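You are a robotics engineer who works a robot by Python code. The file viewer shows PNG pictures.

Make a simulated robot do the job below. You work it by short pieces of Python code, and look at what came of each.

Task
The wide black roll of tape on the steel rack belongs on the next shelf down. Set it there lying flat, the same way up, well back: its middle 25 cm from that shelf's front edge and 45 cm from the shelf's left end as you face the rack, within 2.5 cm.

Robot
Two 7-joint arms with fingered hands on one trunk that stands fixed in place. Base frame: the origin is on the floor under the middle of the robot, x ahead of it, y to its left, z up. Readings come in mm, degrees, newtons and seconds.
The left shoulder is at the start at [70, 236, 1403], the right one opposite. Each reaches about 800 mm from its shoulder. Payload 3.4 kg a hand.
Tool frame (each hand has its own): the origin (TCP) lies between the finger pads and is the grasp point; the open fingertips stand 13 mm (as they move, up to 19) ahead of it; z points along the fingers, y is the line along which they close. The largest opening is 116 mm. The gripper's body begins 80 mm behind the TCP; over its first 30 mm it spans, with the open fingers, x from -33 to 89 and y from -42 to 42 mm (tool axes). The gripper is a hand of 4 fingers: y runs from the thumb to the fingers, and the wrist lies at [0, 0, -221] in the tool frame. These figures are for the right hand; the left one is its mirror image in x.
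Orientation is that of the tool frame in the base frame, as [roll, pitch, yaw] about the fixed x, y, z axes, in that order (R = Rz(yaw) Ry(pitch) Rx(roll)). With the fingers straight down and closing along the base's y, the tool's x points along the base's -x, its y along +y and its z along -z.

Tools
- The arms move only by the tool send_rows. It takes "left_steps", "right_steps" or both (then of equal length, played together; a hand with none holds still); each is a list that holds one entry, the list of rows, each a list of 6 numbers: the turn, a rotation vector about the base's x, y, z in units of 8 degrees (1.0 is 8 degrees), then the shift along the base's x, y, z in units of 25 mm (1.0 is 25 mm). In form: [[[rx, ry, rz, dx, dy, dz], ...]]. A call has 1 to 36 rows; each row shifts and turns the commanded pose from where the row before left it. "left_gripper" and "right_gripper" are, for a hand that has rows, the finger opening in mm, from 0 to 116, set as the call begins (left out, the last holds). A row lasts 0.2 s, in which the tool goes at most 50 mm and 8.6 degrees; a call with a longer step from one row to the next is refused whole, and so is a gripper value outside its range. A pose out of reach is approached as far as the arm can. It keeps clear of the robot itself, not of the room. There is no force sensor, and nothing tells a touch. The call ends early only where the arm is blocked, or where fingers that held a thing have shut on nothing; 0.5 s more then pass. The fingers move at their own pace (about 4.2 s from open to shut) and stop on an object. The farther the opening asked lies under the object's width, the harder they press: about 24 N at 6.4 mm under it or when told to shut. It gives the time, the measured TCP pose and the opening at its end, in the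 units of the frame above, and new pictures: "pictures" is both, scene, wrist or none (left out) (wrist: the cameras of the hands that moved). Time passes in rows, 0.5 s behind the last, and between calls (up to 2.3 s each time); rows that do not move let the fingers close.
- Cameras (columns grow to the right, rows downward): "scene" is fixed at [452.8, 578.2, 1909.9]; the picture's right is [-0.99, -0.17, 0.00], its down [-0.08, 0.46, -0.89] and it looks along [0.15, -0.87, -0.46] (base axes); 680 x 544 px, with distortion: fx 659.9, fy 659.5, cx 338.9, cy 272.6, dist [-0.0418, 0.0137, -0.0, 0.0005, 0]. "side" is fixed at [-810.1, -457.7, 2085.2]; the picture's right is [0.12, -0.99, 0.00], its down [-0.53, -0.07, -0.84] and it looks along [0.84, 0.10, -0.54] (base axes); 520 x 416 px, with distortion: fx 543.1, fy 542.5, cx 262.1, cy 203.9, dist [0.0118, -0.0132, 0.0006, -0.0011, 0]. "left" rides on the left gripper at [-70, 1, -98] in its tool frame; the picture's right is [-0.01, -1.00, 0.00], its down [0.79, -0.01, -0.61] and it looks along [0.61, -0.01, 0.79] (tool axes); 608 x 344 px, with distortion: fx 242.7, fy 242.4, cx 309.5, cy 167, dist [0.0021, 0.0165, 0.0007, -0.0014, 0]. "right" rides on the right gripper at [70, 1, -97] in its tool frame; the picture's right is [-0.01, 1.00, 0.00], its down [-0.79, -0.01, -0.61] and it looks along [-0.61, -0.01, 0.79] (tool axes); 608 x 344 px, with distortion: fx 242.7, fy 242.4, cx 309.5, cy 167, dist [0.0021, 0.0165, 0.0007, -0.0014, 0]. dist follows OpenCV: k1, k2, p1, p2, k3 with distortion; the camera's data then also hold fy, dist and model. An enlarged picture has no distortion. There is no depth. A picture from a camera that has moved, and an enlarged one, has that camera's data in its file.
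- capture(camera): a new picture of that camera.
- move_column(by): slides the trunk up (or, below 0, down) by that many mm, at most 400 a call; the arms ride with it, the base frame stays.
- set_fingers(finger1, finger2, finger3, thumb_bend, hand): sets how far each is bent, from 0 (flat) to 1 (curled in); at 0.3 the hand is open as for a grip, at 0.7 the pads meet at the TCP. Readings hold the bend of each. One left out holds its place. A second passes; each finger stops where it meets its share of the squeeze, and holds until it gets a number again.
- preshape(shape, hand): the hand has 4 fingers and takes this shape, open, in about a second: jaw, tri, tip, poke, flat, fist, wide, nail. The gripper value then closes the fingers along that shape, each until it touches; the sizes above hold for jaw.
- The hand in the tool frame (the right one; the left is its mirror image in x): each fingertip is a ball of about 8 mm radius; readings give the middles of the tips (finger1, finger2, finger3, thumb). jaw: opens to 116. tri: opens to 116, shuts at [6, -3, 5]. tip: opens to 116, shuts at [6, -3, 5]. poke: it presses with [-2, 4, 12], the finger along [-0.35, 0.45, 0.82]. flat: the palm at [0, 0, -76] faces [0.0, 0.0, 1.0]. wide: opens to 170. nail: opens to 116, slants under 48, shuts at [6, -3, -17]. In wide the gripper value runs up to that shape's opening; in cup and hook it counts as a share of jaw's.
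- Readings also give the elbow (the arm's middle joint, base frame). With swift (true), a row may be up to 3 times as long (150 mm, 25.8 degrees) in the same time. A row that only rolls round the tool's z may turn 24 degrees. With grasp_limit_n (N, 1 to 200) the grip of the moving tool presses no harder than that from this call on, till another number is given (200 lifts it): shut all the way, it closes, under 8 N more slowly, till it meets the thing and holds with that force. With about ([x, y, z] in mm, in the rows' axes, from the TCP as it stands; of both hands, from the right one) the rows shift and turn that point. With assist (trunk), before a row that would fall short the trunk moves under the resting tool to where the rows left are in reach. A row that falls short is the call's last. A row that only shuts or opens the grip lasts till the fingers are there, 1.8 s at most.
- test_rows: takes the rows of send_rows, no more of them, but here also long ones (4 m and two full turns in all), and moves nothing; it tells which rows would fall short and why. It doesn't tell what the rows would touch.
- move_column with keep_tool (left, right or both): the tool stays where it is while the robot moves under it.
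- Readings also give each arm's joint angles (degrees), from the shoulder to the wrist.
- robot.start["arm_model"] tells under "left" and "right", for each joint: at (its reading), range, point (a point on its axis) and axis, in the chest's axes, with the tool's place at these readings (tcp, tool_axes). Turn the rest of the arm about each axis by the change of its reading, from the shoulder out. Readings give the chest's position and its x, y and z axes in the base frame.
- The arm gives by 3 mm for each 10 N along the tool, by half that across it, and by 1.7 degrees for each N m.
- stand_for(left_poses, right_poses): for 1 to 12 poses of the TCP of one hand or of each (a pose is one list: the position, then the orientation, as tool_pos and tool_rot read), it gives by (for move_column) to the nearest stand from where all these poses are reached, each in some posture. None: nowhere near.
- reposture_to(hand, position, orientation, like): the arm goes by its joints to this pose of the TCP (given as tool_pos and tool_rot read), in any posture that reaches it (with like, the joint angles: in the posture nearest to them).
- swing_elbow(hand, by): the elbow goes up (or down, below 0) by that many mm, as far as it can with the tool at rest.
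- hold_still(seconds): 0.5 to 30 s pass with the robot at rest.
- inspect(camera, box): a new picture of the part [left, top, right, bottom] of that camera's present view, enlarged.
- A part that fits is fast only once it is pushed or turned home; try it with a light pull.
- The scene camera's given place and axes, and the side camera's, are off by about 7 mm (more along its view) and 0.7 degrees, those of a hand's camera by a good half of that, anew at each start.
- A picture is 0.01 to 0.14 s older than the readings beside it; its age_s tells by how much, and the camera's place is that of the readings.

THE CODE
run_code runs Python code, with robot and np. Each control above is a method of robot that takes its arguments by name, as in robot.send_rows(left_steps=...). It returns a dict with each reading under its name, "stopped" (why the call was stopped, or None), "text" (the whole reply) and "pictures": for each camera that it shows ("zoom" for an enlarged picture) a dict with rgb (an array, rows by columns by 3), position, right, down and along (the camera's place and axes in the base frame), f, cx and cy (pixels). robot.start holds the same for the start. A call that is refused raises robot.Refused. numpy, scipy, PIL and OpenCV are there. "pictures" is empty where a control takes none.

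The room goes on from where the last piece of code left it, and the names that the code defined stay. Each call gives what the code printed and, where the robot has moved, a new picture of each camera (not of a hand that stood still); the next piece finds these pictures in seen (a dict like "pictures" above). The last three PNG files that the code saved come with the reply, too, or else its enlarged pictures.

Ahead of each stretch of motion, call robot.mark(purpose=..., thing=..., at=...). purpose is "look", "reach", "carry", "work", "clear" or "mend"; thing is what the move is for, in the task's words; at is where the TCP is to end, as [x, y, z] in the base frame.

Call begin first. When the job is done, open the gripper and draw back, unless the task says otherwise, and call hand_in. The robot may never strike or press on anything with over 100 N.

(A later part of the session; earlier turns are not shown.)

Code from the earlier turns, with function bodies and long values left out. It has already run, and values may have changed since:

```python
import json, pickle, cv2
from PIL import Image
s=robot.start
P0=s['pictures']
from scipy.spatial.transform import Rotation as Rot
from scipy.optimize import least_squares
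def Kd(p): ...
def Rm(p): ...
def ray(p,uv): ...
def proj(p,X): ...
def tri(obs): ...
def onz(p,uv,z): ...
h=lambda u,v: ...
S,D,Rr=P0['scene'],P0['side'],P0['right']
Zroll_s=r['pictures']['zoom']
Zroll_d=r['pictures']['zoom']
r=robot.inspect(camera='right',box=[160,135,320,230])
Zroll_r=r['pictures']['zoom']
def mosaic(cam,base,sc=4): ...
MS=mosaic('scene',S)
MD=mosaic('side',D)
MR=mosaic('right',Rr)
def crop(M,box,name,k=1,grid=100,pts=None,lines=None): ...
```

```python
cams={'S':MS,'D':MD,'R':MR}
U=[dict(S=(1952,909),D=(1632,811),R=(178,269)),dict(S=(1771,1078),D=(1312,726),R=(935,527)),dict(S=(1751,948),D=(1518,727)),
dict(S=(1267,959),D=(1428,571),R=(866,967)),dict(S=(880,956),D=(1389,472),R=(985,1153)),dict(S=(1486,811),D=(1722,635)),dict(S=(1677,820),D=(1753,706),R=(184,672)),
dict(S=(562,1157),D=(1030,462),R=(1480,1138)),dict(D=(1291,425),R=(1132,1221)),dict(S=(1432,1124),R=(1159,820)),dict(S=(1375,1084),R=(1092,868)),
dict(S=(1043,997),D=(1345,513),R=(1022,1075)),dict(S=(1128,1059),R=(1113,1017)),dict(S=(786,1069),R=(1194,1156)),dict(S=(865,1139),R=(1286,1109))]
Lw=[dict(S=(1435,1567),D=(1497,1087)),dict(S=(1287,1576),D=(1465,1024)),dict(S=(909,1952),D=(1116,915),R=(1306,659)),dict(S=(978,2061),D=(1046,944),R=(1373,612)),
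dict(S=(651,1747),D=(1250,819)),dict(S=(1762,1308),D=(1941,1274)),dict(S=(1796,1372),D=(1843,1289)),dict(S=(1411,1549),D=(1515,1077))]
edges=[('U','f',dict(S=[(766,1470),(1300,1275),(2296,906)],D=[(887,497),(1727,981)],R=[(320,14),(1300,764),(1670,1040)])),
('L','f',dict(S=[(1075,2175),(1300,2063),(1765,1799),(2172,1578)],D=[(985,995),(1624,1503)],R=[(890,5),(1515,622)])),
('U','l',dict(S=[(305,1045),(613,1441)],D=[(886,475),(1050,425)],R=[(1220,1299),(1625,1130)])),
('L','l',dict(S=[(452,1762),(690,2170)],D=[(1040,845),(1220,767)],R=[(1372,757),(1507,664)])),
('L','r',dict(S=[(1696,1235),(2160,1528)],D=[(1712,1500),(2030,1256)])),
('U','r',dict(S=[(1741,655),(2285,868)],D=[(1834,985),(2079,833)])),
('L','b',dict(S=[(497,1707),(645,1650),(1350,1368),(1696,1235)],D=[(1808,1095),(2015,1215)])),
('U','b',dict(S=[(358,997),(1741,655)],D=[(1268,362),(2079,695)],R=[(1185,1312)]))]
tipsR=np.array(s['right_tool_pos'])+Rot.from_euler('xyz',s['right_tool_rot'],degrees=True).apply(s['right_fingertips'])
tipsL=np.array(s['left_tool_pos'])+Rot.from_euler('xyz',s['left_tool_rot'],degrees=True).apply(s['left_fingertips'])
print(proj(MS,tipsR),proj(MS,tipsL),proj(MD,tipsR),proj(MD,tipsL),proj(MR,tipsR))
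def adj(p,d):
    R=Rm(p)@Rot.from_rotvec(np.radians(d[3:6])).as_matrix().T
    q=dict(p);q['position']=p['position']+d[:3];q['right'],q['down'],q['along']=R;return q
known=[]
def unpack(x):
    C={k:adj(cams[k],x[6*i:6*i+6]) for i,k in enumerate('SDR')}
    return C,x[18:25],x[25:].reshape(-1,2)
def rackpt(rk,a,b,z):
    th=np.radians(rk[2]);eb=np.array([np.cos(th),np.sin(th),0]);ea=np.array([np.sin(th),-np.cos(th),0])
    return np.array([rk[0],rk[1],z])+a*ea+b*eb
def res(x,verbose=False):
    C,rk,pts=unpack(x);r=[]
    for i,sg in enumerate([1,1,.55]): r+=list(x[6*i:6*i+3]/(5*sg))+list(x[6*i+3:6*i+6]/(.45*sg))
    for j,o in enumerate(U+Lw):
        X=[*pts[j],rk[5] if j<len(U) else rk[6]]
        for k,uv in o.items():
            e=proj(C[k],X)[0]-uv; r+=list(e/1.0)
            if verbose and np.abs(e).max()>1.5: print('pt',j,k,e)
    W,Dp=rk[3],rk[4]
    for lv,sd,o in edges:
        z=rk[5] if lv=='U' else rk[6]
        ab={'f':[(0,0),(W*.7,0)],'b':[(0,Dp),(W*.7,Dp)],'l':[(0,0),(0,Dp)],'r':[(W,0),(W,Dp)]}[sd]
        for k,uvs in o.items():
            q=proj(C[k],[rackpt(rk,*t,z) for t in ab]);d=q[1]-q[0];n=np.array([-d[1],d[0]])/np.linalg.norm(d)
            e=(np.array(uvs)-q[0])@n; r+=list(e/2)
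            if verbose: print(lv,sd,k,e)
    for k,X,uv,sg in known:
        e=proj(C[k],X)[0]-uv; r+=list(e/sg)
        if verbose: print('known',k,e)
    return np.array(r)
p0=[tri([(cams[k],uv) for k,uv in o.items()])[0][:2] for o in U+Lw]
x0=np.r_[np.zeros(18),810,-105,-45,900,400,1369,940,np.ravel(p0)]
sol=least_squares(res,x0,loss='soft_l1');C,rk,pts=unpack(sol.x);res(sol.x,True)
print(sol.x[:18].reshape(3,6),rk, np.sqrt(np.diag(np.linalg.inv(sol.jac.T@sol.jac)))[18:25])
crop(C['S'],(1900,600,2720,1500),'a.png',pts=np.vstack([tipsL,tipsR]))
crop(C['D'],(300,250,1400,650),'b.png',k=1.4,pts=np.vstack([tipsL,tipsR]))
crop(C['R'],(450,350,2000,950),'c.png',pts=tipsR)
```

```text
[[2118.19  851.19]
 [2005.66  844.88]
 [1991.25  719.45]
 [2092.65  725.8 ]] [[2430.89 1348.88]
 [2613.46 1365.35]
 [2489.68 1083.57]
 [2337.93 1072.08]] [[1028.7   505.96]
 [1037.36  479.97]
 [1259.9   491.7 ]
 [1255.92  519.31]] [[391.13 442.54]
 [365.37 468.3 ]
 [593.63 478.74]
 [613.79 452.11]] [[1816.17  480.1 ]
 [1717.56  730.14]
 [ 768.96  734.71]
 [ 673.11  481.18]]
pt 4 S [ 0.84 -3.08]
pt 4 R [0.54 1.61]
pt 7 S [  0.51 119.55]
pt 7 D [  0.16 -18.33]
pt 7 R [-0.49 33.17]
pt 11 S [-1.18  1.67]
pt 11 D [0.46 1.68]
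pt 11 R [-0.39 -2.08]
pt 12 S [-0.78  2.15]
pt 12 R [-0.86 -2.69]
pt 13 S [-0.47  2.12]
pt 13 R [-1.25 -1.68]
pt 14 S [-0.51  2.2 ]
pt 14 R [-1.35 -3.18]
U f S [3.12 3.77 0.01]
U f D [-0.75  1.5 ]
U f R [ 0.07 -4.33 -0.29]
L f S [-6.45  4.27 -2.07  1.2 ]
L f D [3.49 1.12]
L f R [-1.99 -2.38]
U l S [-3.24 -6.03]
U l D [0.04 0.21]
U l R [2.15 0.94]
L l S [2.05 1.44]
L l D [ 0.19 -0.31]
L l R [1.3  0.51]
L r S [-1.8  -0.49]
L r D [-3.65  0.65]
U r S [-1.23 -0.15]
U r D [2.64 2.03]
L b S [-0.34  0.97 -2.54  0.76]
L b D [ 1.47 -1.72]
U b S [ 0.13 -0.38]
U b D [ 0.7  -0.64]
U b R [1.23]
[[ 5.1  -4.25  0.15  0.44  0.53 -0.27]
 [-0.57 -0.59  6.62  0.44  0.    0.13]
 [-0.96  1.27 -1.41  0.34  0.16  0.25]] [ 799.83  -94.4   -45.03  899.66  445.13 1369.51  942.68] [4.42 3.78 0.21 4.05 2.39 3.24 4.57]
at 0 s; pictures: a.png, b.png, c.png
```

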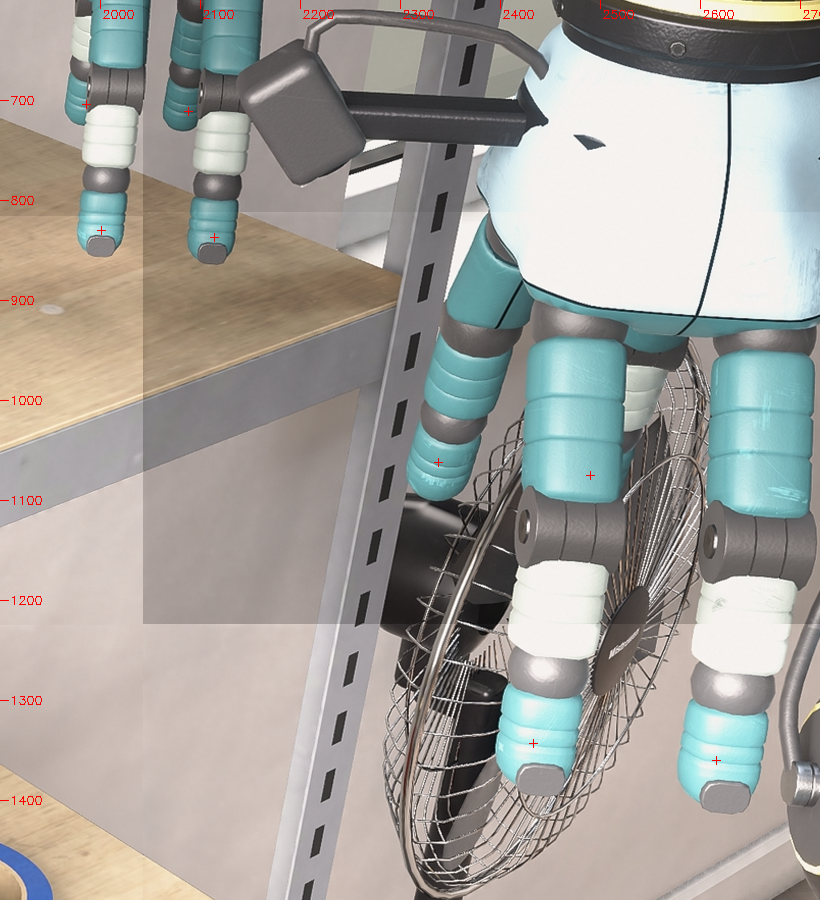

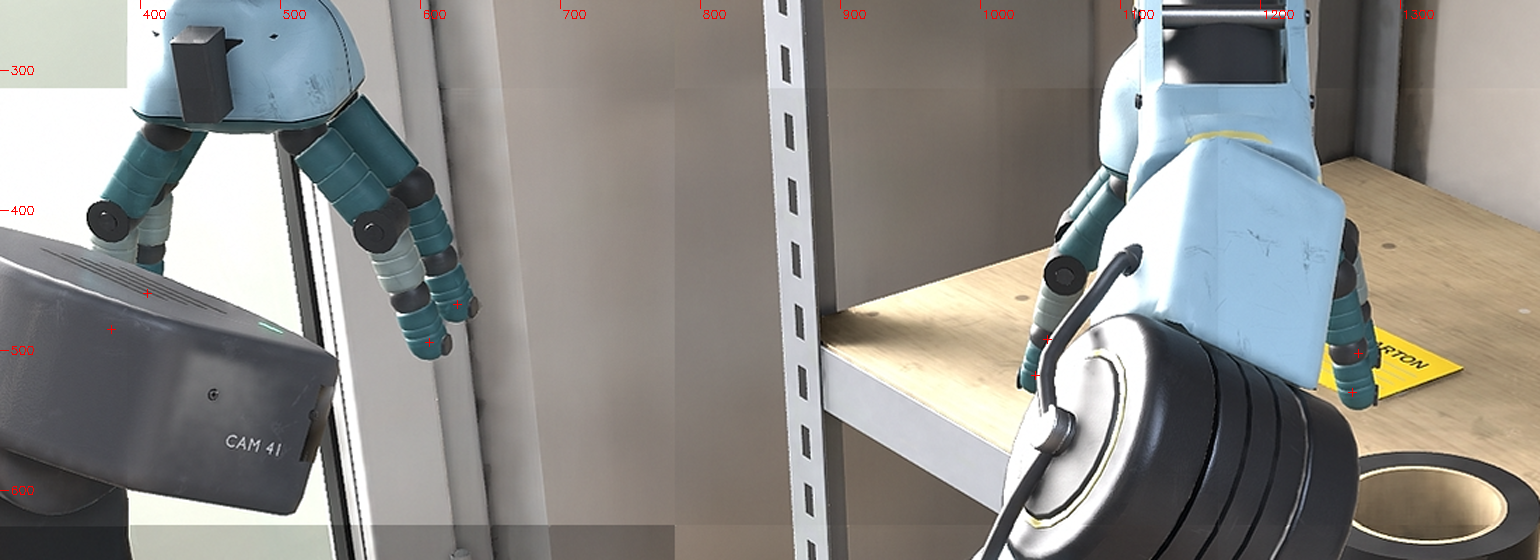

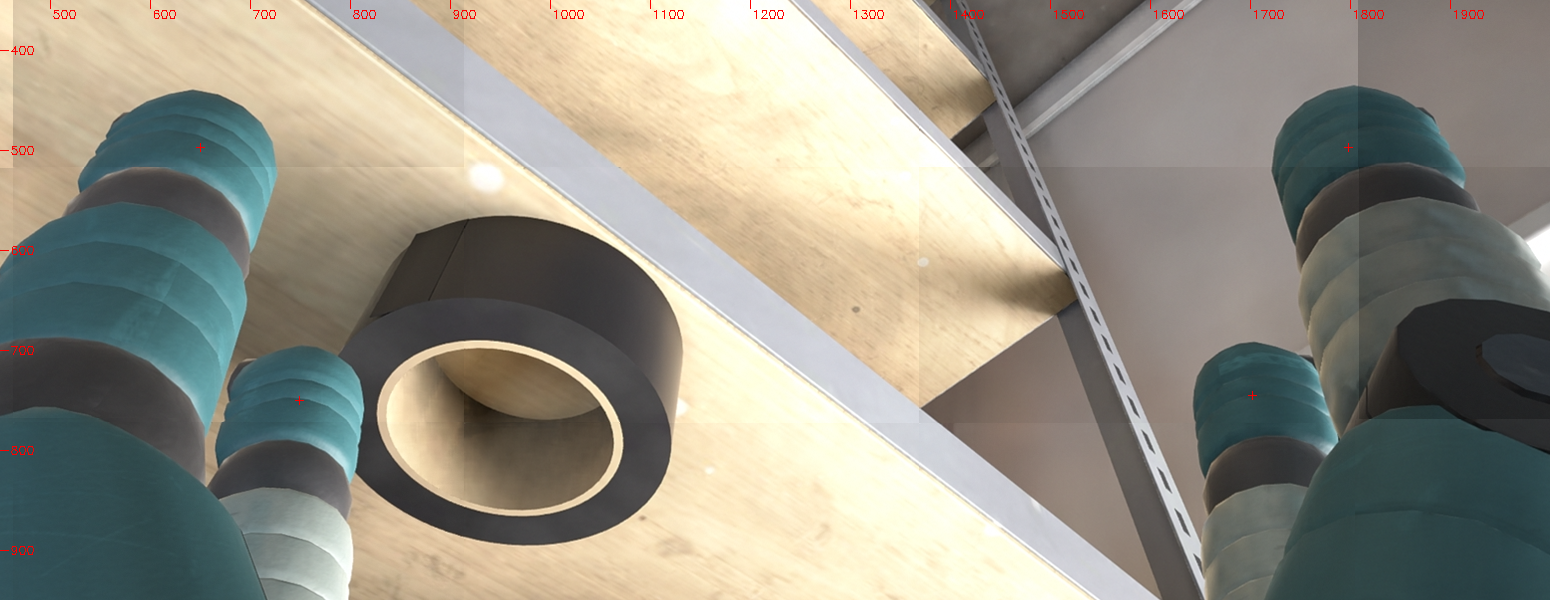

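```python
U[7].pop('S')
known=[('S',tipsR[0],(2111,842),4),('S',tipsR[1],(2000,835),4),('S',tipsR[2],(1984,706),4),('S',tipsR[3],(2082,712),4),
('S',tipsL[0],(2434,1358),6),('S',tipsL[1],(2618,1375),6),('S',tipsL[3],(2334,1070),6),
('D',tipsL[2],(603,494),3),('D',tipsL[3],(625,467),3),('D',tipsR[3],(1269,529),3)]
sol=least_squares(res,sol.x,loss='soft_l1');C,rk,pts=unpack(sol.x);res(sol.x,True)
print(sol.x[:18].reshape(3,6),rk, np.sqrt(np.diag(np.linalg.inv(sol.jac.T@sol.jac)))[18:25])
dS,dD,dR=sol.x[:18].reshape(3,6)
th=np.radians(rk[2]);eb=np.array([np.cos(th),np.sin(th),0]);ea=np.array([np.sin(th),-np.cos(th),0]);ez=np.array([0,0,1.])
O=np.array([rk[0],rk[1],0])
toR=lambda X:(np.array(X)-O)@np.array([ea,eb,ez]).T
toB=lambda q:O+np.array(q)@np.array([ea,eb,ez])
zs,zd,zr=adj(Zroll_s,dS),adj(Zroll_d,dD),adj(Zroll_r,dR)
obs=[(zs,'core',[(191,208),(460,216),(325,154),(325,270)]),(zs,'top',[(136,208),(515,221),(325,133),(325,295)]),(zs,'bot',[(330,439),(200,412)]),(zs,'in',[(201,207),(450,216)]),
(zd,'core',[(352,165),(262,122),(262,204)]),(zd,'top',[(388,168),(262,106),(262,222)]),(zd,'bot',[(262,316)]),
(zr,'core',[(180,201),(404,229),(275,135),(305,296)]),(zr,'top',[(447,232),(270,97),(310,322)]),(zr,'bot',[(300,22)])]
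def rr(x):
    o=[]
    for c,k,uvs in obs:
        for uv in uvs:
            X=onz(c,uv,rk[5] if k=='bot' else x[2]);o.append(np.linalg.norm(X[:2]-x[:2])-{'core':x[4],'in':x[5]}.get(k,x[3]))
    return o
q=least_squares(rr,[520,-476,1417,55,40,38]);print(q.x,q.fun);roll=q.x
print('roll in rack',toR(roll[:3]))
print('target',toB([450,250,rk[6]]))
def onb(p,uv,b=0):
    o,v=ray(p,uv);t=(b-(o-O)@eb)/(v@eb);return toR(o+t*v)
print('beam bottom',onb(C['S'],(777,1564)),onb(C['S'],(1736,1191)),onb(C['D'],(1718,1038)))
print('top beam bottom',onb(adj(S,dS),h(316,162)),onb(adj(S,dS),h(306,88)))
print('measure',toR(onz(C['S'],(1500,1515),rk[6])),toR(onz(C['S'],(1402,1478),rk[6])),'blue',toR(onz(C['S'],(1856,1488),rk[6]+24)))
print('shoulders',toR([70,-236,1403]),toR([70,236,1403]),'tcp',toR(s['right_tool_pos']),toR(s['left_tool_pos']))
```

```text
pt 4 S [ 0.91 -2.68]
pt 4 R [0.51 1.74]
pt 11 S [-1.13  2.13]
pt 11 R [-0.42 -1.9 ]
pt 12 S [-0.77  2.7 ]
pt 12 R [-0.9 -2.4]
pt 13 S [-0.45  2.76]
pt 14 S [-0.51  2.92]
pt 14 R [-1.47 -2.74]
U f S [1.79 2.92 0.05]
U f D [-0.16  1.75]
U f R [-0.02 -3.96  0.26]
L f S [-7.07  3.8  -2.21  1.34]
L f D [3.57 0.88]
L f R [-2.43 -2.37]
U l S [-3.18 -5.7 ]
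U l D [0.49 0.59]
U l R [2.29 1.41]
L l S [1.66 1.04]
L l D [ 0.31 -0.24]
L l R [1.24 0.53]
L r S [-1.98 -0.32]
L r D [-3.49  0.74]
U r S [-1.75 -0.22]
U r D [2.68 2.01]
L b S [-0.7   0.7  -2.35  1.17]
L b D [ 1.21 -2.1 ]
U b S [-0.17  0.26]
U b D [ 1.17 -0.57]
U b R [1.7]
known S [ 0.35 -0.43]
known S [-1.89 -0.46]
known S [-1.21  0.44]
known S [2.77 1.48]
known S [-1.32 -3.28]
known S [-1.37 -2.74]
known S [2.37 0.35]
known D [1.05 0.25]
known D [-0.99  0.23]
known D [-2.7  1.5]
[[ 4.79 -9.56  0.75  0.5   0.54 -0.33]
 [ 3.63  1.23  5.19  0.4   0.01  0.07]
 [-1.62  1.09 -1.14  0.31  0.17  0.21]] [ 797.04  -96.53  -45.09  895.44  443.18 1371.29  946.  ] [2.48 1.62 0.15 3.35 2.07 1.19 2.7 ]
[ 515.28 -466.81 1419.27   57.56   41.22   37.94] [-0.6   0.16 -0.09  0.19 -0.1   0.44 -0.31  0.33  0.35 -0.91 -0.4   0.4
  0.82 -0.39 -0.48  0.56  0.1   0.1  -1.02 -0.42  0.38 -0.24  0.68  0.27
 -0.26  0.33  0.13]
roll in rack [ 460.96   63.34 1419.27]
target [ 654.83 -591.27  946.  ]
beam bottom [  34.49   -0.   1330.37] [ 484.88    0.   1330.64] [ 859.27   -0.   1331.24]
top beam bottom [  34.61   -0.   1755.27] [  33.73   -0.   1794.45]
measure [581.19 267.94 946.  ] [554.96 330.87 946.  ] blue [749.84 143.76 970.  ]
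shoulders [ 613.38 -414.49 1403.  ] [ 280.17 -748.78 1403.  ] tcp [ 504.93 -117.75 1564.4 ] [ 296.62 -426.88 1599.2 ]
at 0 s; pictures: none, as the robot has not moved
```

```python
def Rtool(t,az=None):
    f=eb if az is None else np.array([np.cos(np.radians(az)),np.sin(np.radians(az)),0])
    t=np.radians(t);z=np.sin(t)*f-np.cos(t)*ez;y=np.cross(ez,f);return Rot.from_matrix(np.c_[np.cross(y,z),y,z])
eul=lambda R:[float(a) for a in R.as_euler('xyz',degrees=True)]
def pose(r): return np.array(r['right_tool_pos'],float),Rot.from_euler('xyz',r['right_tool_rot'],degrees=True)
def rows_from(ps,Rs):
    return [[float(a) for a in np.r_[(Rs[i+1]*Rs[i].inv()).as_rotvec(degrees=True)/8,(ps[i+1]-ps[i])/25]] for i in range(len(ps)-1)]
def ease(n): 
    t=np.linspace(0,1,n+1);return t*t*(3-2*t)
def line(p0,R0,p1,R1,n):
    w=(R1*R0.inv()).as_rotvec();e=ease(n)
    return rows_from([p0+(p1-p0)*t for t in e],[Rot.from_rotvec(w*t)*R0 for t in e])
print('fan',tri([(S,(615,305)),(P0['left'],(600,108))]), onz(S,(548,535),20),onz(P0['left'],(478,55),20))
p0_,R0_=pose(s)
for t in (35,40):
    Rg=Rtool(t);zt=Rg.apply([0,0,1])
    G=np.array([roll[0],roll[1],rk[5]+30])+2*eb
    T=toB([450,252,rk[6]+30])
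    pre=G-75*zt; out=G+25*ez-155*eb
    rows=line(p0_,R0_,pre,Rg,12)+line(pre,Rg,G,Rg,5)+line(G,Rg,G+25*ez,Rg,2)+line(G+25*ez,Rg,out,Rg,6)+line(out,Rg,out-100*ez,Rg,5)
    print(t,eul(Rg),robot.test_rows(right_steps=[rows])['text'])
    print(robot.stand_for(right_poses=[list(map(float,T))+eul(Rg),list(map(float,T+30*ez))+eul(Rg),list(map(float,T+100*ez-340*eb))+eul(Rg)])['text'])
    for by in (-300,-350):
        rows2=rows+line(out-100*ez,Rg,T+(25-by)*ez,Rg,3)+line(T+(25-by)*ez,Rg,T-by*ez+8*eb,Rg,1)
        print(by,robot.test_rows(right_steps=[rows2])['text'])
```

```text
fan (array([ 178.4 , -447.28, 1342.96]), [23.5, 23.5]) [    0.47 -1137.61    20.  ] [   -7.7  -1092.87    20.  ]
35 [180.0, 35.000000000000014, 134.90807028544987] right hand would fall short: row 28, 29 (row 28: joint 2, 7 at its end (1 is at the shoulder); short by 31.0 mm and 1.0 degrees; another posture of the arm reaches the last pose; with assist the robot looks for a place from which the rows are in reach)
right fingertips at the last pose, as now bent (base frame): [[444.0, -301.0, 1312.0], [466.0, -323.0, 1334.0], [373.0, -416.0, 1334.0], [351.0, -394.0, 1312.0]]
by: None
-300 right hand would fall short: row 28, 29, 30, 31 (row 28: joint 2, 7 at its end (1 is at the shoulder); short by 31.0 mm and 1.0 degrees; another posture of the arm reaches the last pose; with assist the robot looks for a place from which the rows are in reach)
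right fingertips at the last pose, as now bent (base frame): [[699.0, -541.0, 1262.0], [721.0, -563.0, 1283.0], [627.0, -656.0, 1284.0], [605.0, -634.0, 1262.0]]
-350 right hand would fall short: row 28, 29, 30, 31 (row 28: joint 2, 7 at its end (1 is at the shoulder); short by 31.0 mm and 1.0 degrees; another posture of the arm reaches the last pose; with assist the robot looks for a place from which the rows are in reach)
right fingertips at the last pose, as now bent (base frame): [[699.0, -541.0, 1312.0], [721.0, -563.0, 1333.0], [627.0, -656.0, 1334.0], [605.0, -634.0, 1312.0]]
40 [180.0, 40.00000000000001, 134.90807028544987] right hand would fall short: row 26, 27, 28, 29, 30 (row 26: joint 2, 7 at its end (1 is at the shoulder); short by 12.0 mm and 1.0 degrees; another posture of the arm reaches the last pose; with assist the robot looks for a place from which the rows are in reach)
right fingertips at the last pose, as now bent (base frame): [[445.0, -302.0, 1311.0], [465.0, -323.0, 1335.0], [372.0, -416.0, 1336.0], [351.0, -396.0, 1311.0]]
by: None
-300 right hand would fall short: row 26, 27, 28, 29, 30, 31, 32 (row 26: joint 2, 7 at its end (1 is at the shoulder); short by 12.0 mm and 1.0 degrees; another posture of the arm reaches the last pose; with assist the robot looks for a place from which the rows are in reach)
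right fingertips at the last pose, as now bent (base frame): [[699.0, -542.0, 1260.0], [720.0, -563.0, 1285.0], [626.0, -656.0, 1285.0], [606.0, -635.0, 1261.0]]
-350 right hand would fall short: row 26, 27, 28, 29, 30, 31, 32 (row 26: joint 2, 7 at its end (1 is at the shoulder); short by 12.0 mm and 1.0 degrees; another posture of the arm reaches the last pose; with assist the robot looks for a place from which the rows are in reach)
right fingertips at the last pose, as now bent (base frame): [[699.0, -542.0, 1311.0], [720.0, -563.0, 1335.0], [626.0, -656.0, 1335.0], [606.0, -635.0, 1311.0]]
at 0 s; pictures: scene, side
```

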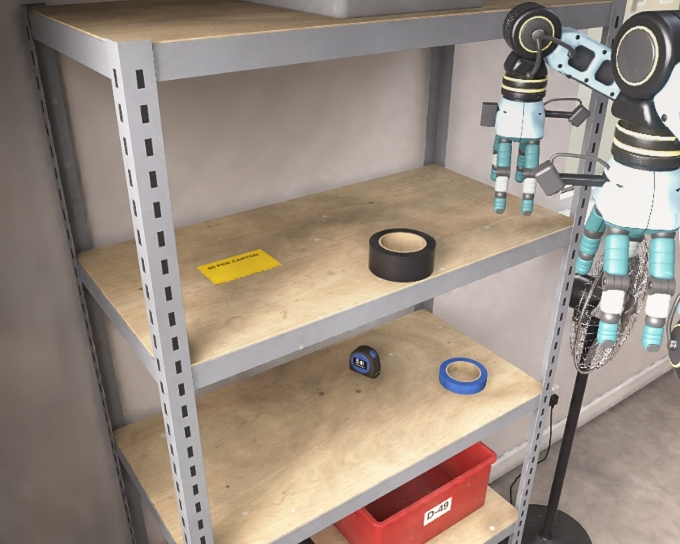

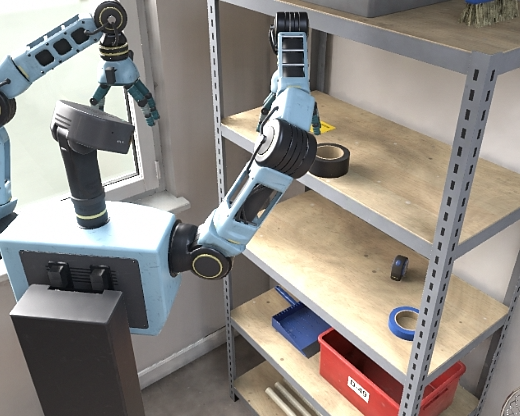

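```python
AM=s['arm_model']['right'];q0=np.array(AM['at']);rng=np.array(AM['range']);PT=np.array(AM['point']);AX=np.array(AM['axis']);AX/=np.linalg.norm(AX,axis=1)[:,None]
CH=np.array(s['chest position']);CA=np.array(s['chest axes']).T
def fk(q,dz=0):
    R=np.eye(3);t=np.zeros(3);ps=[]
    for i in range(7):
        ps.append(R@PT[i]+t)
        Ri=cv2.Rodrigues(AX[i]*np.radians(q[i]-q0[i]))[0];t=t+R@(PT[i]-Ri@PT[i]);R=R@Ri
    ps.append(R@np.array(AM['tcp'])+t)
    return np.array(ps)@CA.T+CH+[0,0,dz],CA@R@np.array(AM['tool_axes']).T
print(fk(q0)[0])
def ik(p,R,qi,dz=0,elz=None,w=.02,bounded=True):
    Rm_=R.as_matrix()
    def f(q):
        ps,Rr_=fk(q,dz);r=np.r_[ps[-1]-p,Rot.from_matrix(Rr_@Rm_.T).as_rotvec(degrees=True)*4,(q-qi)*w]
        return r if elz is None else np.r_[r,(ps[3][2]-elz)*.2]
    b=(rng[:,0],rng[:,1]) if bounded else (-np.inf,np.inf)
    o=least_squares(f,np.clip(qi,rng[:,0]+.01,rng[:,1]-.01) if bounded else qi,bounds=b);return o.x,np.linalg.norm(o.fun[:6]),fk(o.x,dz)[0][3]
for t in (35,40,45,50):
  for az in (-45,-31):
    Rg=Rtool(t,az);T=toB([450,252,rk[6]+30])
    print(t,az,[robot.stand_for(right_poses=[list(map(float,X))+eul(Rg)])['text'] for X in (T,T+100*ez-340*eb)])
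Rg=Rtool(40);zt=Rg.apply([0,0,1]);pre=G-75*zt
q=q0.copy();w=(Rg*R0_.inv()).as_rotvec()
for t in np.linspace(0,1,6):
    q,e,el=ik(p0_+(pre-p0_)*t,Rot.from_rotvec(w*t)*R0_,q);print(q,round(e,1),el)
qpre=q
for nm,X,dz in (('pre',pre,0),('G',G,0),('out',out,0),('low',out-400*ez,-400),('T',T,-400),('T',T,-300)):
    q,e,el=ik(X,Rg,q,dz);print(nm,q,round(e,1),el)
    q2=q
    for d in (30,60,100,150,200):
        q2,e,el2=ik(X,Rg,q2,dz,elz=el[2]-d,bounded=False);print('     ',d,q2,round(e,1),el2)
```

```text
[[  69.6  -170.1  1402.8 ]
 [  69.6  -237.   1402.82]
 [  67.4  -282.68 1470.87]
 [  89.25 -381.88 1635.71]
 [ 168.44 -389.36 1698.39]
 [ 353.88 -368.36 1786.33]
 [ 353.99 -368.3  1731.33]
 [ 354.04 -368.4  1564.93]]
35 -45 ['by: None', 'by: 0.0']
35 -31 ['by: None', 'by: 0.0']
40 -45 ['by: -300.0', 'by: 0.0']
40 -31 ['by: -200.0', 'by: 0.0']
45 -45 ['by: -200.0', 'by: 0.0']
45 -31 ['by: -200.0', 'by: 0.0']
50 -45 ['by: -300.0', 'by: 0.0']
50 -31 ['by: -300.0', 'by: 0.0']
[  1.41 146.58  17.93  73.56 -34.57 115.    95.89] 0.0 [  91.09 -380.24 1636.56]
[  4.79 145.39  14.63  80.83 -38.83 103.79 104.42] 0.0 [  78.09 -386.35 1633.55]
[  7.46 145.1   11.06  88.17 -43.7   92.46 114.16] 0.0 [  67.96 -388.96 1632.  ]
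[  8.75 146.12   7.35  95.03 -49.26  81.12 125.42] 0.0 [  62.81 -386.4  1633.58]
[  7.78 147.     5.22 100.86 -57.46  71.4  139.76] 0.0 [  66.62 -383.75 1635.35]
[  4.06 147.     5.15 105.02 -69.22  65.09 157.7 ] 0.0 [  81.7  -383.78 1635.04]
pre [  4.06 147.     5.15 105.02 -69.22  65.09 157.7 ] 0.0 [  81.7  -383.78 1635.04]
      30 [  1.66 136.    14.23 105.02 -79.09  74.88 160.66] 0.0 [  91.5  -421.92 1605.16]
      60 [ -3.07 127.    24.25 105.02 -86.85  83.51 161.74] 0.0 [ 105.01 -448.34 1575.15]
      100 [-14.87 117.34  42.07 105.02 -95.95  93.97 161.49] 0.0 [ 126.78 -471.12 1535.25]
      150 [ -44.37  110.37   78.46  105.03 -107.22  106.14  158.96] 0.0 [ 158.7  -483.62 1485.66]
      200 [ -82.38  113.23  123.57  105.03 -120.59  117.96  153.33] 0.0 [ 196.21 -478.89 1435.71]
G [ -4.91 144.13   1.67 102.43 -75.67  56.52 160.16] 0.0 [ 117.12 -396.55 1621.68]
      30 [ -6.28 133.9    9.93 102.43 -85.02  65.76 161.96] 0.0 [ 118.8  -430.61 1591.79]
      60 [ -9.71 125.38  18.87 102.43 -92.35  73.78 162.16] 0.0 [ 124.32 -454.61 1561.78]
      100 [ -19.03  115.9    34.49  102.44 -100.86   83.36  161.03] 0.0 [ 135.66 -475.93 1521.85]
      150 [ -45.13  107.9    67.72  102.44 -111.06   94.25  157.92] 0.0 [ 154.75 -489.09 1472.23]
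      200 [ -86.3   108.35  116.01  102.44 -122.3   104.49  152.72] 0.0 [ 179.12 -488.48 1422.48]
out [ 16.9  147.     8.8  127.28 -68.54  69.17 172.  ] 4.0 [  29.29 -382.26 1632.8 ]
      30 [ 12.88 134.95  16.46 127.77 -77.14  80.27 177.18] 0.0 [  52.02 -424.79 1602.92]
      60 [  7.32 125.39  24.67 127.77 -82.96  89.49 178.81] 0.0 [  73.99 -453.03 1572.9 ]
      100 [ -5.68 115.11  40.65 127.78 -89.64 100.59 179.53] 0.0 [ 104.4  -476.71 1533.  ]
      150 [-39.27 107.58  77.58 127.78 -97.73 113.47 178.67] 0.0 [ 143.56 -489.27 1483.51]
      200 [ -82.9   110.52  124.55  127.78 -107.26  126.19  175.43] 0.0 [ 184.69 -484.86 1433.51]
low [ 16.91 147.     8.8  127.28 -68.54  69.17 172.  ] 4.0 [  29.28 -382.26 1232.8 ]
      30 [ 12.88 134.95  16.46 127.77 -77.14  80.27 177.18] 0.0 [  52.02 -424.79 1202.92]
      60 [  7.32 125.39  24.67 127.77 -82.96  89.49 178.81] 0.0 [  73.99 -453.03 1172.9 ]
      100 [ -5.68 115.11  40.65 127.78 -89.64 100.59 179.53] 0.0 [ 104.4  -476.71 1133.  ]
      150 [-39.27 107.58  77.58 127.78 -97.73 113.47 178.67] 0.0 [ 143.56 -489.27 1083.51]
      200 [ -82.9   110.52  124.55  127.78 -107.26  126.19  175.43] 0.0 [ 184.69 -484.86 1033.51]
T [-54.11 145.04  20.89  35.44 -58.14  56.51 123.98] 0.1 [ 271.66 -385.31 1115.95]
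      30 [-63.36 136.7   59.95  35.31 -92.98  66.16 126.73] 0.0 [ 269.18 -406.5  1086.86]
      60 [ -76.33  134.81   97.52   35.37 -120.88   74.35  124.12] 0.0 [ 275.63 -410.97 1056.78]
      100 [ -92.62  143.7   154.58   35.65 -165.45   82.64  113.02] 0.3 [ 298.29 -388.96 1018.24]
      150 [ -97.41  152.24  182.68   39.83 -190.39   84.07  104.81] 3.9 [ 312.7  -365.54 1000.04]
      200 [ -99.78  152.65  184.47   43.5  -191.04   84.9   104.27] 7.7 [ 312.85 -364.62  989.87]
T [-57.42 142.14  15.88  47.94 -62.62  43.12 135.24] 0.0 [ 270.46 -398.65 1198.46]
      30 [-64.96 132.61  44.61  47.93 -88.89  52.79 138.53] 0.0 [ 259.44 -424.64 1168.97]
      60 [ -76.37  128.02   71.87   47.94 -107.08   60.57  137.24] 0.0 [ 256.3  -435.67 1138.88]
      100 [ -93.93  128.09  108.85   47.95 -128.51   69.22  132.22] 0.0 [ 259.88 -435.51 1099.02]
      150 [-111.28  139.31  156.94   47.99 -161.02   77.79  119.65] 0.1 [ 279.27 -406.77 1049.45]
      200 [-114.5   154.13  190.37   49.79 -190.6    79.05  105.94] 2.4 [ 303.19 -360.95 1027.31]
at 0 s; pictures: scene, side
```

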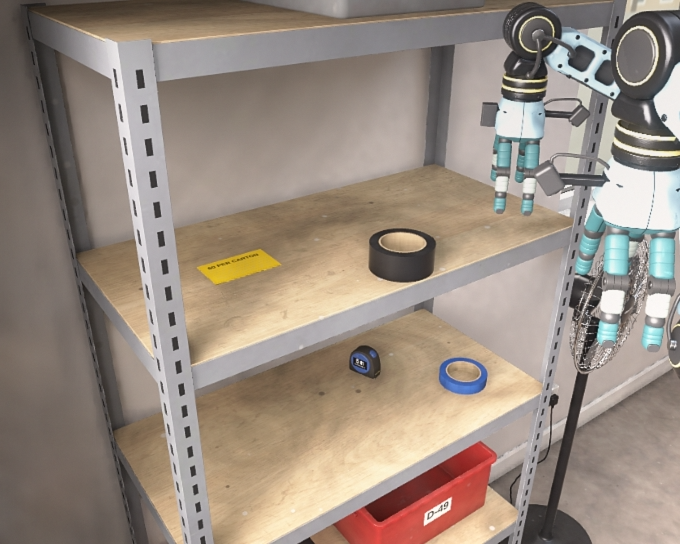

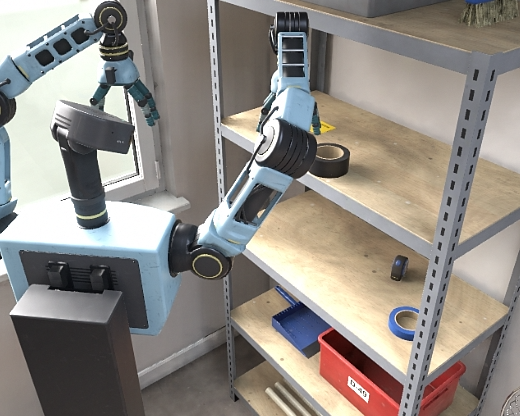

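```python
for t,az in ((40,-31),(40,-25),(42,-28)):
    Rg=Rtool(t,az);zt=Rg.apply([0,0,1]);fw=np.array([np.cos(np.radians(az)),np.sin(np.radians(az)),0])
    G=np.array([roll[0],roll[1],rk[5]+30])+2*fw
    T=toB([450,250,rk[6]+30])+2*fw
    pre=G-85*zt; out=G+25*ez-160*eb
    for by in (-400,-350):
        low=out-(400+by)*ez
        rows=line(p0_,R0_,pre,Rg,10)+line(pre,Rg,G,Rg,3)+line(G,Rg,G+25*ez,Rg,1)+line(G+25*ez,Rg,out,Rg,4)+line(out,Rg,low,Rg,1)+line(low,Rg,T+(25-by)*ez,Rg,10)+line(T+(25-by)*ez,Rg,T-by*ez+8*eb,Rg,1)+line(T-by*ez+8*eb,Rg,T-by*ez-100*zt,Rg,2)+line(T-by*ez-100*zt,Rg,T-by*ez-100*zt-240*eb,Rg,4)
        print(t,az,by,robot.test_rows(right_steps=[rows])['text'])
    q=qpre
    for nm,X,dz in (('pre',pre,0),('G',G,0),('out',out,0),('T+',T+25*ez,-400),('T',T,-400)):
        q,e,el=ik(X,Rg,q,dz);print(nm,q,round(e,1),toR(el),toR(fk(q,dz)[0][5]))
```

```text
40 -31 -400 every row is in reach
right fingertips at the last pose, as now bent (base frame): [[456.0, -325.0, 1438.0], [481.0, -340.0, 1462.0], [413.0, -453.0, 1462.0], [388.0, -438.0, 1438.0]]
40 -31 -350 every row is in reach
right fingertips at the last pose, as now bent (base frame): [[456.0, -325.0, 1388.0], [481.0, -340.0, 1412.0], [413.0, -453.0, 1412.0], [388.0, -438.0, 1388.0]]
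pre [ 13.64 138.12   1.92 108.16 -69.97  63.62 141.35] 0.0 [ 757.16 -299.65 1608.1 ] [ 508.44 -125.71 1636.03]
G [  1.42 135.39   0.01 104.64 -77.23  53.43 144.37] 0.0 [ 733.09 -261.22 1598.17] [ 495.14  -72.71 1570.92]
out [ 25.19 142.83   3.24 131.5  -68.94  63.17 158.59] 0.0 [ 777.77 -345.47 1613.09] [ 495.13 -232.69 1595.94]
T+ [-51.45 141.71  23.44  33.63 -50.31  56.22 103.02] 0.1 [ 593.27 -166.38 1120.42] [ 484.19  113.77 1170.53]
T [-50.4  139.88  21.59  39.71 -51.97  51.93 106.07] 0.0 [ 603.2  -165.51 1119.94] [ 484.17  113.9  1145.6 ]
40 -25 -400 every row is in reach
right fingertips at the last pose, as now bent (base frame): [[446.0, -329.0, 1438.0], [472.0, -341.0, 1462.0], [416.0, -460.0, 1462.0], [390.0, -448.0, 1438.0]]
40 -25 -350 every row is in reach
right fingertips at the last pose, as now bent (base frame): [[446.0, -329.0, 1388.0], [472.0, -341.0, 1412.0], [416.0, -460.0, 1412.0], [390.0, -448.0, 1388.0]]
pre [ 17.15 134.13   0.04 108.25 -69.76  63.29 133.49] 0.0 [ 773.33 -295.38 1593.25] [ 527.94 -119.72 1636.02]
G [  3.97 131.53  -0.73 104.71 -76.74  52.83 136.48] 0.0 [ 747.71 -257.59 1585.45] [ 509.18  -68.41 1570.91]
out [ 28.6  139.7    0.47 132.12 -69.05  61.89 151.52] 0.0 [ 792.08 -341.71 1599.8 ] [ 509.17 -228.38 1595.93]
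T+ [-51.64 140.17  24.69  32.62 -46.45  56.19  94.03] 0.1 [ 599.19 -164.58 1117.49] [ 498.21  118.06 1170.52]
T [-50.48 138.15  22.88  38.91 -48.06  51.71  96.74] 0.0 [ 610.05 -163.86 1116.84] [ 498.2   118.2  1145.59]
42 -28 -400 every row is in reach
right fingertips at the last pose, as now bent (base frame): [[449.0, -326.0, 1435.0], [474.0, -339.0, 1460.0], [412.0, -455.0, 1461.0], [387.0, -442.0, 1435.0]]
42 -28 -350 every row is in reach
right fingertips at the last pose, as now bent (base frame): [[449.0, -326.0, 1385.0], [474.0, -339.0, 1410.0], [412.0, -455.0, 1411.0], [387.0, -442.0, 1385.0]]
pre [ 17.47 136.65  -0.84 111.09 -71.81  61.09 139.47] 0.0 [ 769.98 -303.7  1600.87] [ 520.64 -130.69 1629.01]
G [  4.02 133.94  -1.9  106.75 -79.51  50.93 142.91] 0.0 [ 743.02 -263.33 1593.46] [ 503.93  -76.32 1565.85]
out [ 27.98 141.99   1.18 133.6  -70.95  60.87 156.85] 0.0 [ 786.74 -348.79 1606.89] [ 503.92 -236.29 1590.87]
T+ [-47.89 139.09  22.6   39.74 -51.77  52.07 101.98] 0.1 [ 609.95 -168.56 1126.62] [ 492.97  110.19 1165.47]
T [-47.45 137.54  20.87  44.67 -53.28  48.07 104.62] 0.0 [ 617.68 -167.32 1124.18] [ 492.96  110.3  1140.52]
at 0 s; pictures: scene, side
```

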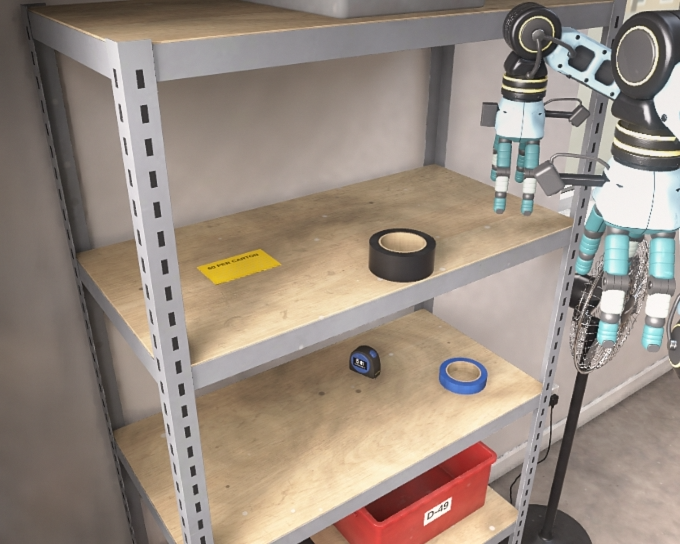

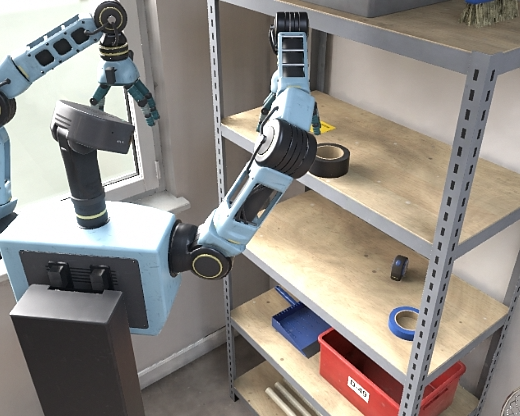

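```python
t,az=41,-30
Rg=Rtool(t,az);zt=Rg.apply([0,0,1]);fw=np.array([np.cos(np.radians(az)),np.sin(np.radians(az)),0])
G=np.array([roll[0],roll[1],rk[5]+31])+2*fw
pre=G-85*zt
L=lambda X:[float(a) for a in X]
robot.mark(purpose='reach',thing='wide black roll of tape',at=L(G))
r=robot.preshape(shape='wide',hand='right');print(r['right_width'],r['right_fingertips'],r['right_bend'])
r=robot.send_rows(right_steps=[line(p0_,R0_,pre,Rg,10)],right_gripper=145,pictures='both');print(r['text'])
cmd=pre.copy()
W1=r['pictures']['right']
```

```text
170.3 [[18.9, 92.5, -13.3], [-20.1, 93.4, -12.9], [-18.5, -92.8, -12.0], [18.6, -94.8, -14.0]] [0.0, 0.0, 0.0, 0.0]
time_s: 4.2
left_tool_pos: [285.9, -3.4, 1598.9]
left_tool_rot: [-179.9, -0.2, -179.9]
left_width: 115.9
left_shape: jaw
left_bend: [0.3, 0.3, 0.3, 0.3]
left_fingertips: [[-19.1, 65.6, 5.1], [18.4, 66.0, 5.0], [18.8, -66.1, 4.6], [-18.9, -66.4, 4.6]]
left_joint angles: [165.0, 3.5, -110.5, 61.6, -16.9, 115.1, -28.5]
left_elbow: [149.3, 227.4, 1664.8]
right_tool_pos: [467.8, -437.7, 1468.0]
right_tool_rot: [-179.9, 41.0, 150.2]
right_width: 144.9
right_shape: wide
right_bend: [0.14, 0.14, 0.14, 0.32]
right_fingertips: [[20.1, 80.4, -3.7], [-18.9, 81.7, -4.5], [-18.8, -80.4, -4.0], [19.5, -79.8, -5.2]]
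right_joint angles: [15.8, 131.5, 4.9, 110.4, -76.1, 68.4, 142.9]
right_elbow: [49.4, -440.0, 1587.1]
right joints allow a turn about the tool's z of: [30.0, -310.0]
trunk travel left (down, up): [-910.0, 30.0]
chest position: [1.6, -2.8, 1402.8]
chest axes: [[1.0, 0.0, -0.0014], [0.0, 1.0, 0.0013], [0.0014, -0.0013, 1.0]]
at 4 s; pictures: scene, right, side
```

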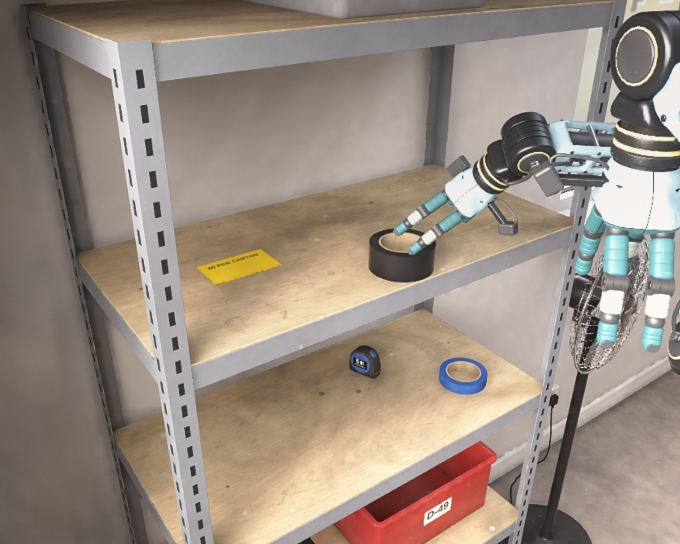

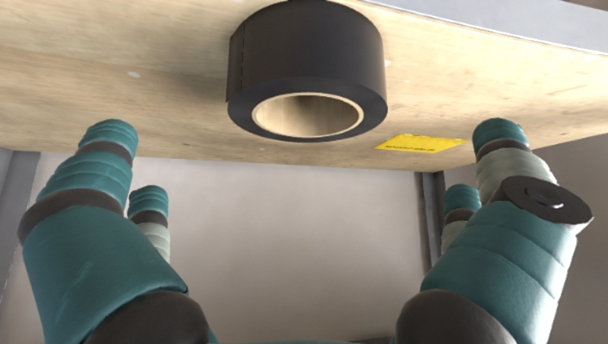

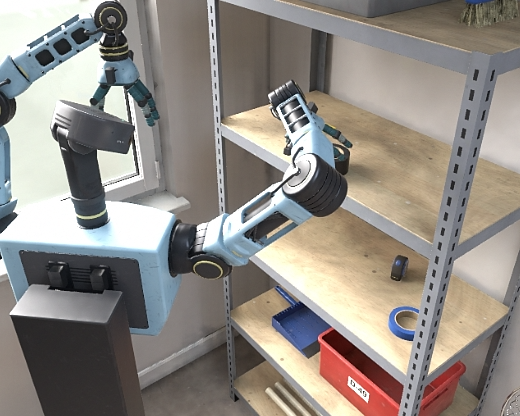

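```python
def adjR(p):
    Q=Rm(p).T@Rm(Rr); return adj(p,np.r_[Q@dR[:3],Q@dR[3:]])
def zoom(cam,box):
    z=robot.inspect(camera=cam,box=box)['pictures']['zoom']
    return adjR(z) if cam=='right' else adj(z,dS if cam=='scene' else dD)
def circ(c,rad,z):
    a=np.linspace(0,2*np.pi,73);return np.c_[c[0]+rad*np.cos(a),c[1]+rad*np.sin(a),np.full(73,z)]
def tips(r):
    p,R=pose(r);return p+R.apply(r['right_fingertips'])
def show(z,name,k=2,**kw): crop(z,(0,0,z['rgb'].shape[1],z['rgb'].shape[0]),name,k=k,**kw)
rl=[circ(roll,roll[3],roll[2]),circ(roll,roll[4],roll[2]),circ(roll,roll[3],rk[5]),toB([[380,0,rk[5]],[520,0,rk[5]]])]
show(zoom('right',[180,0,440,147]),'a.png',lines=rl)
show(zoom('scene',[350,150,530,294]),'b.png',lines=rl,pts=tips(r))
show(zoom('side',[260,100,370,188]),'c.png',lines=rl,pts=tips(r))
print(pre,pose(r)[0])
```

```text
[ 468.72 -439.93 1466.44] [ 467.8 -437.7 1468. ]
at 4 s; pictures: a.png, b.png, c.png
```

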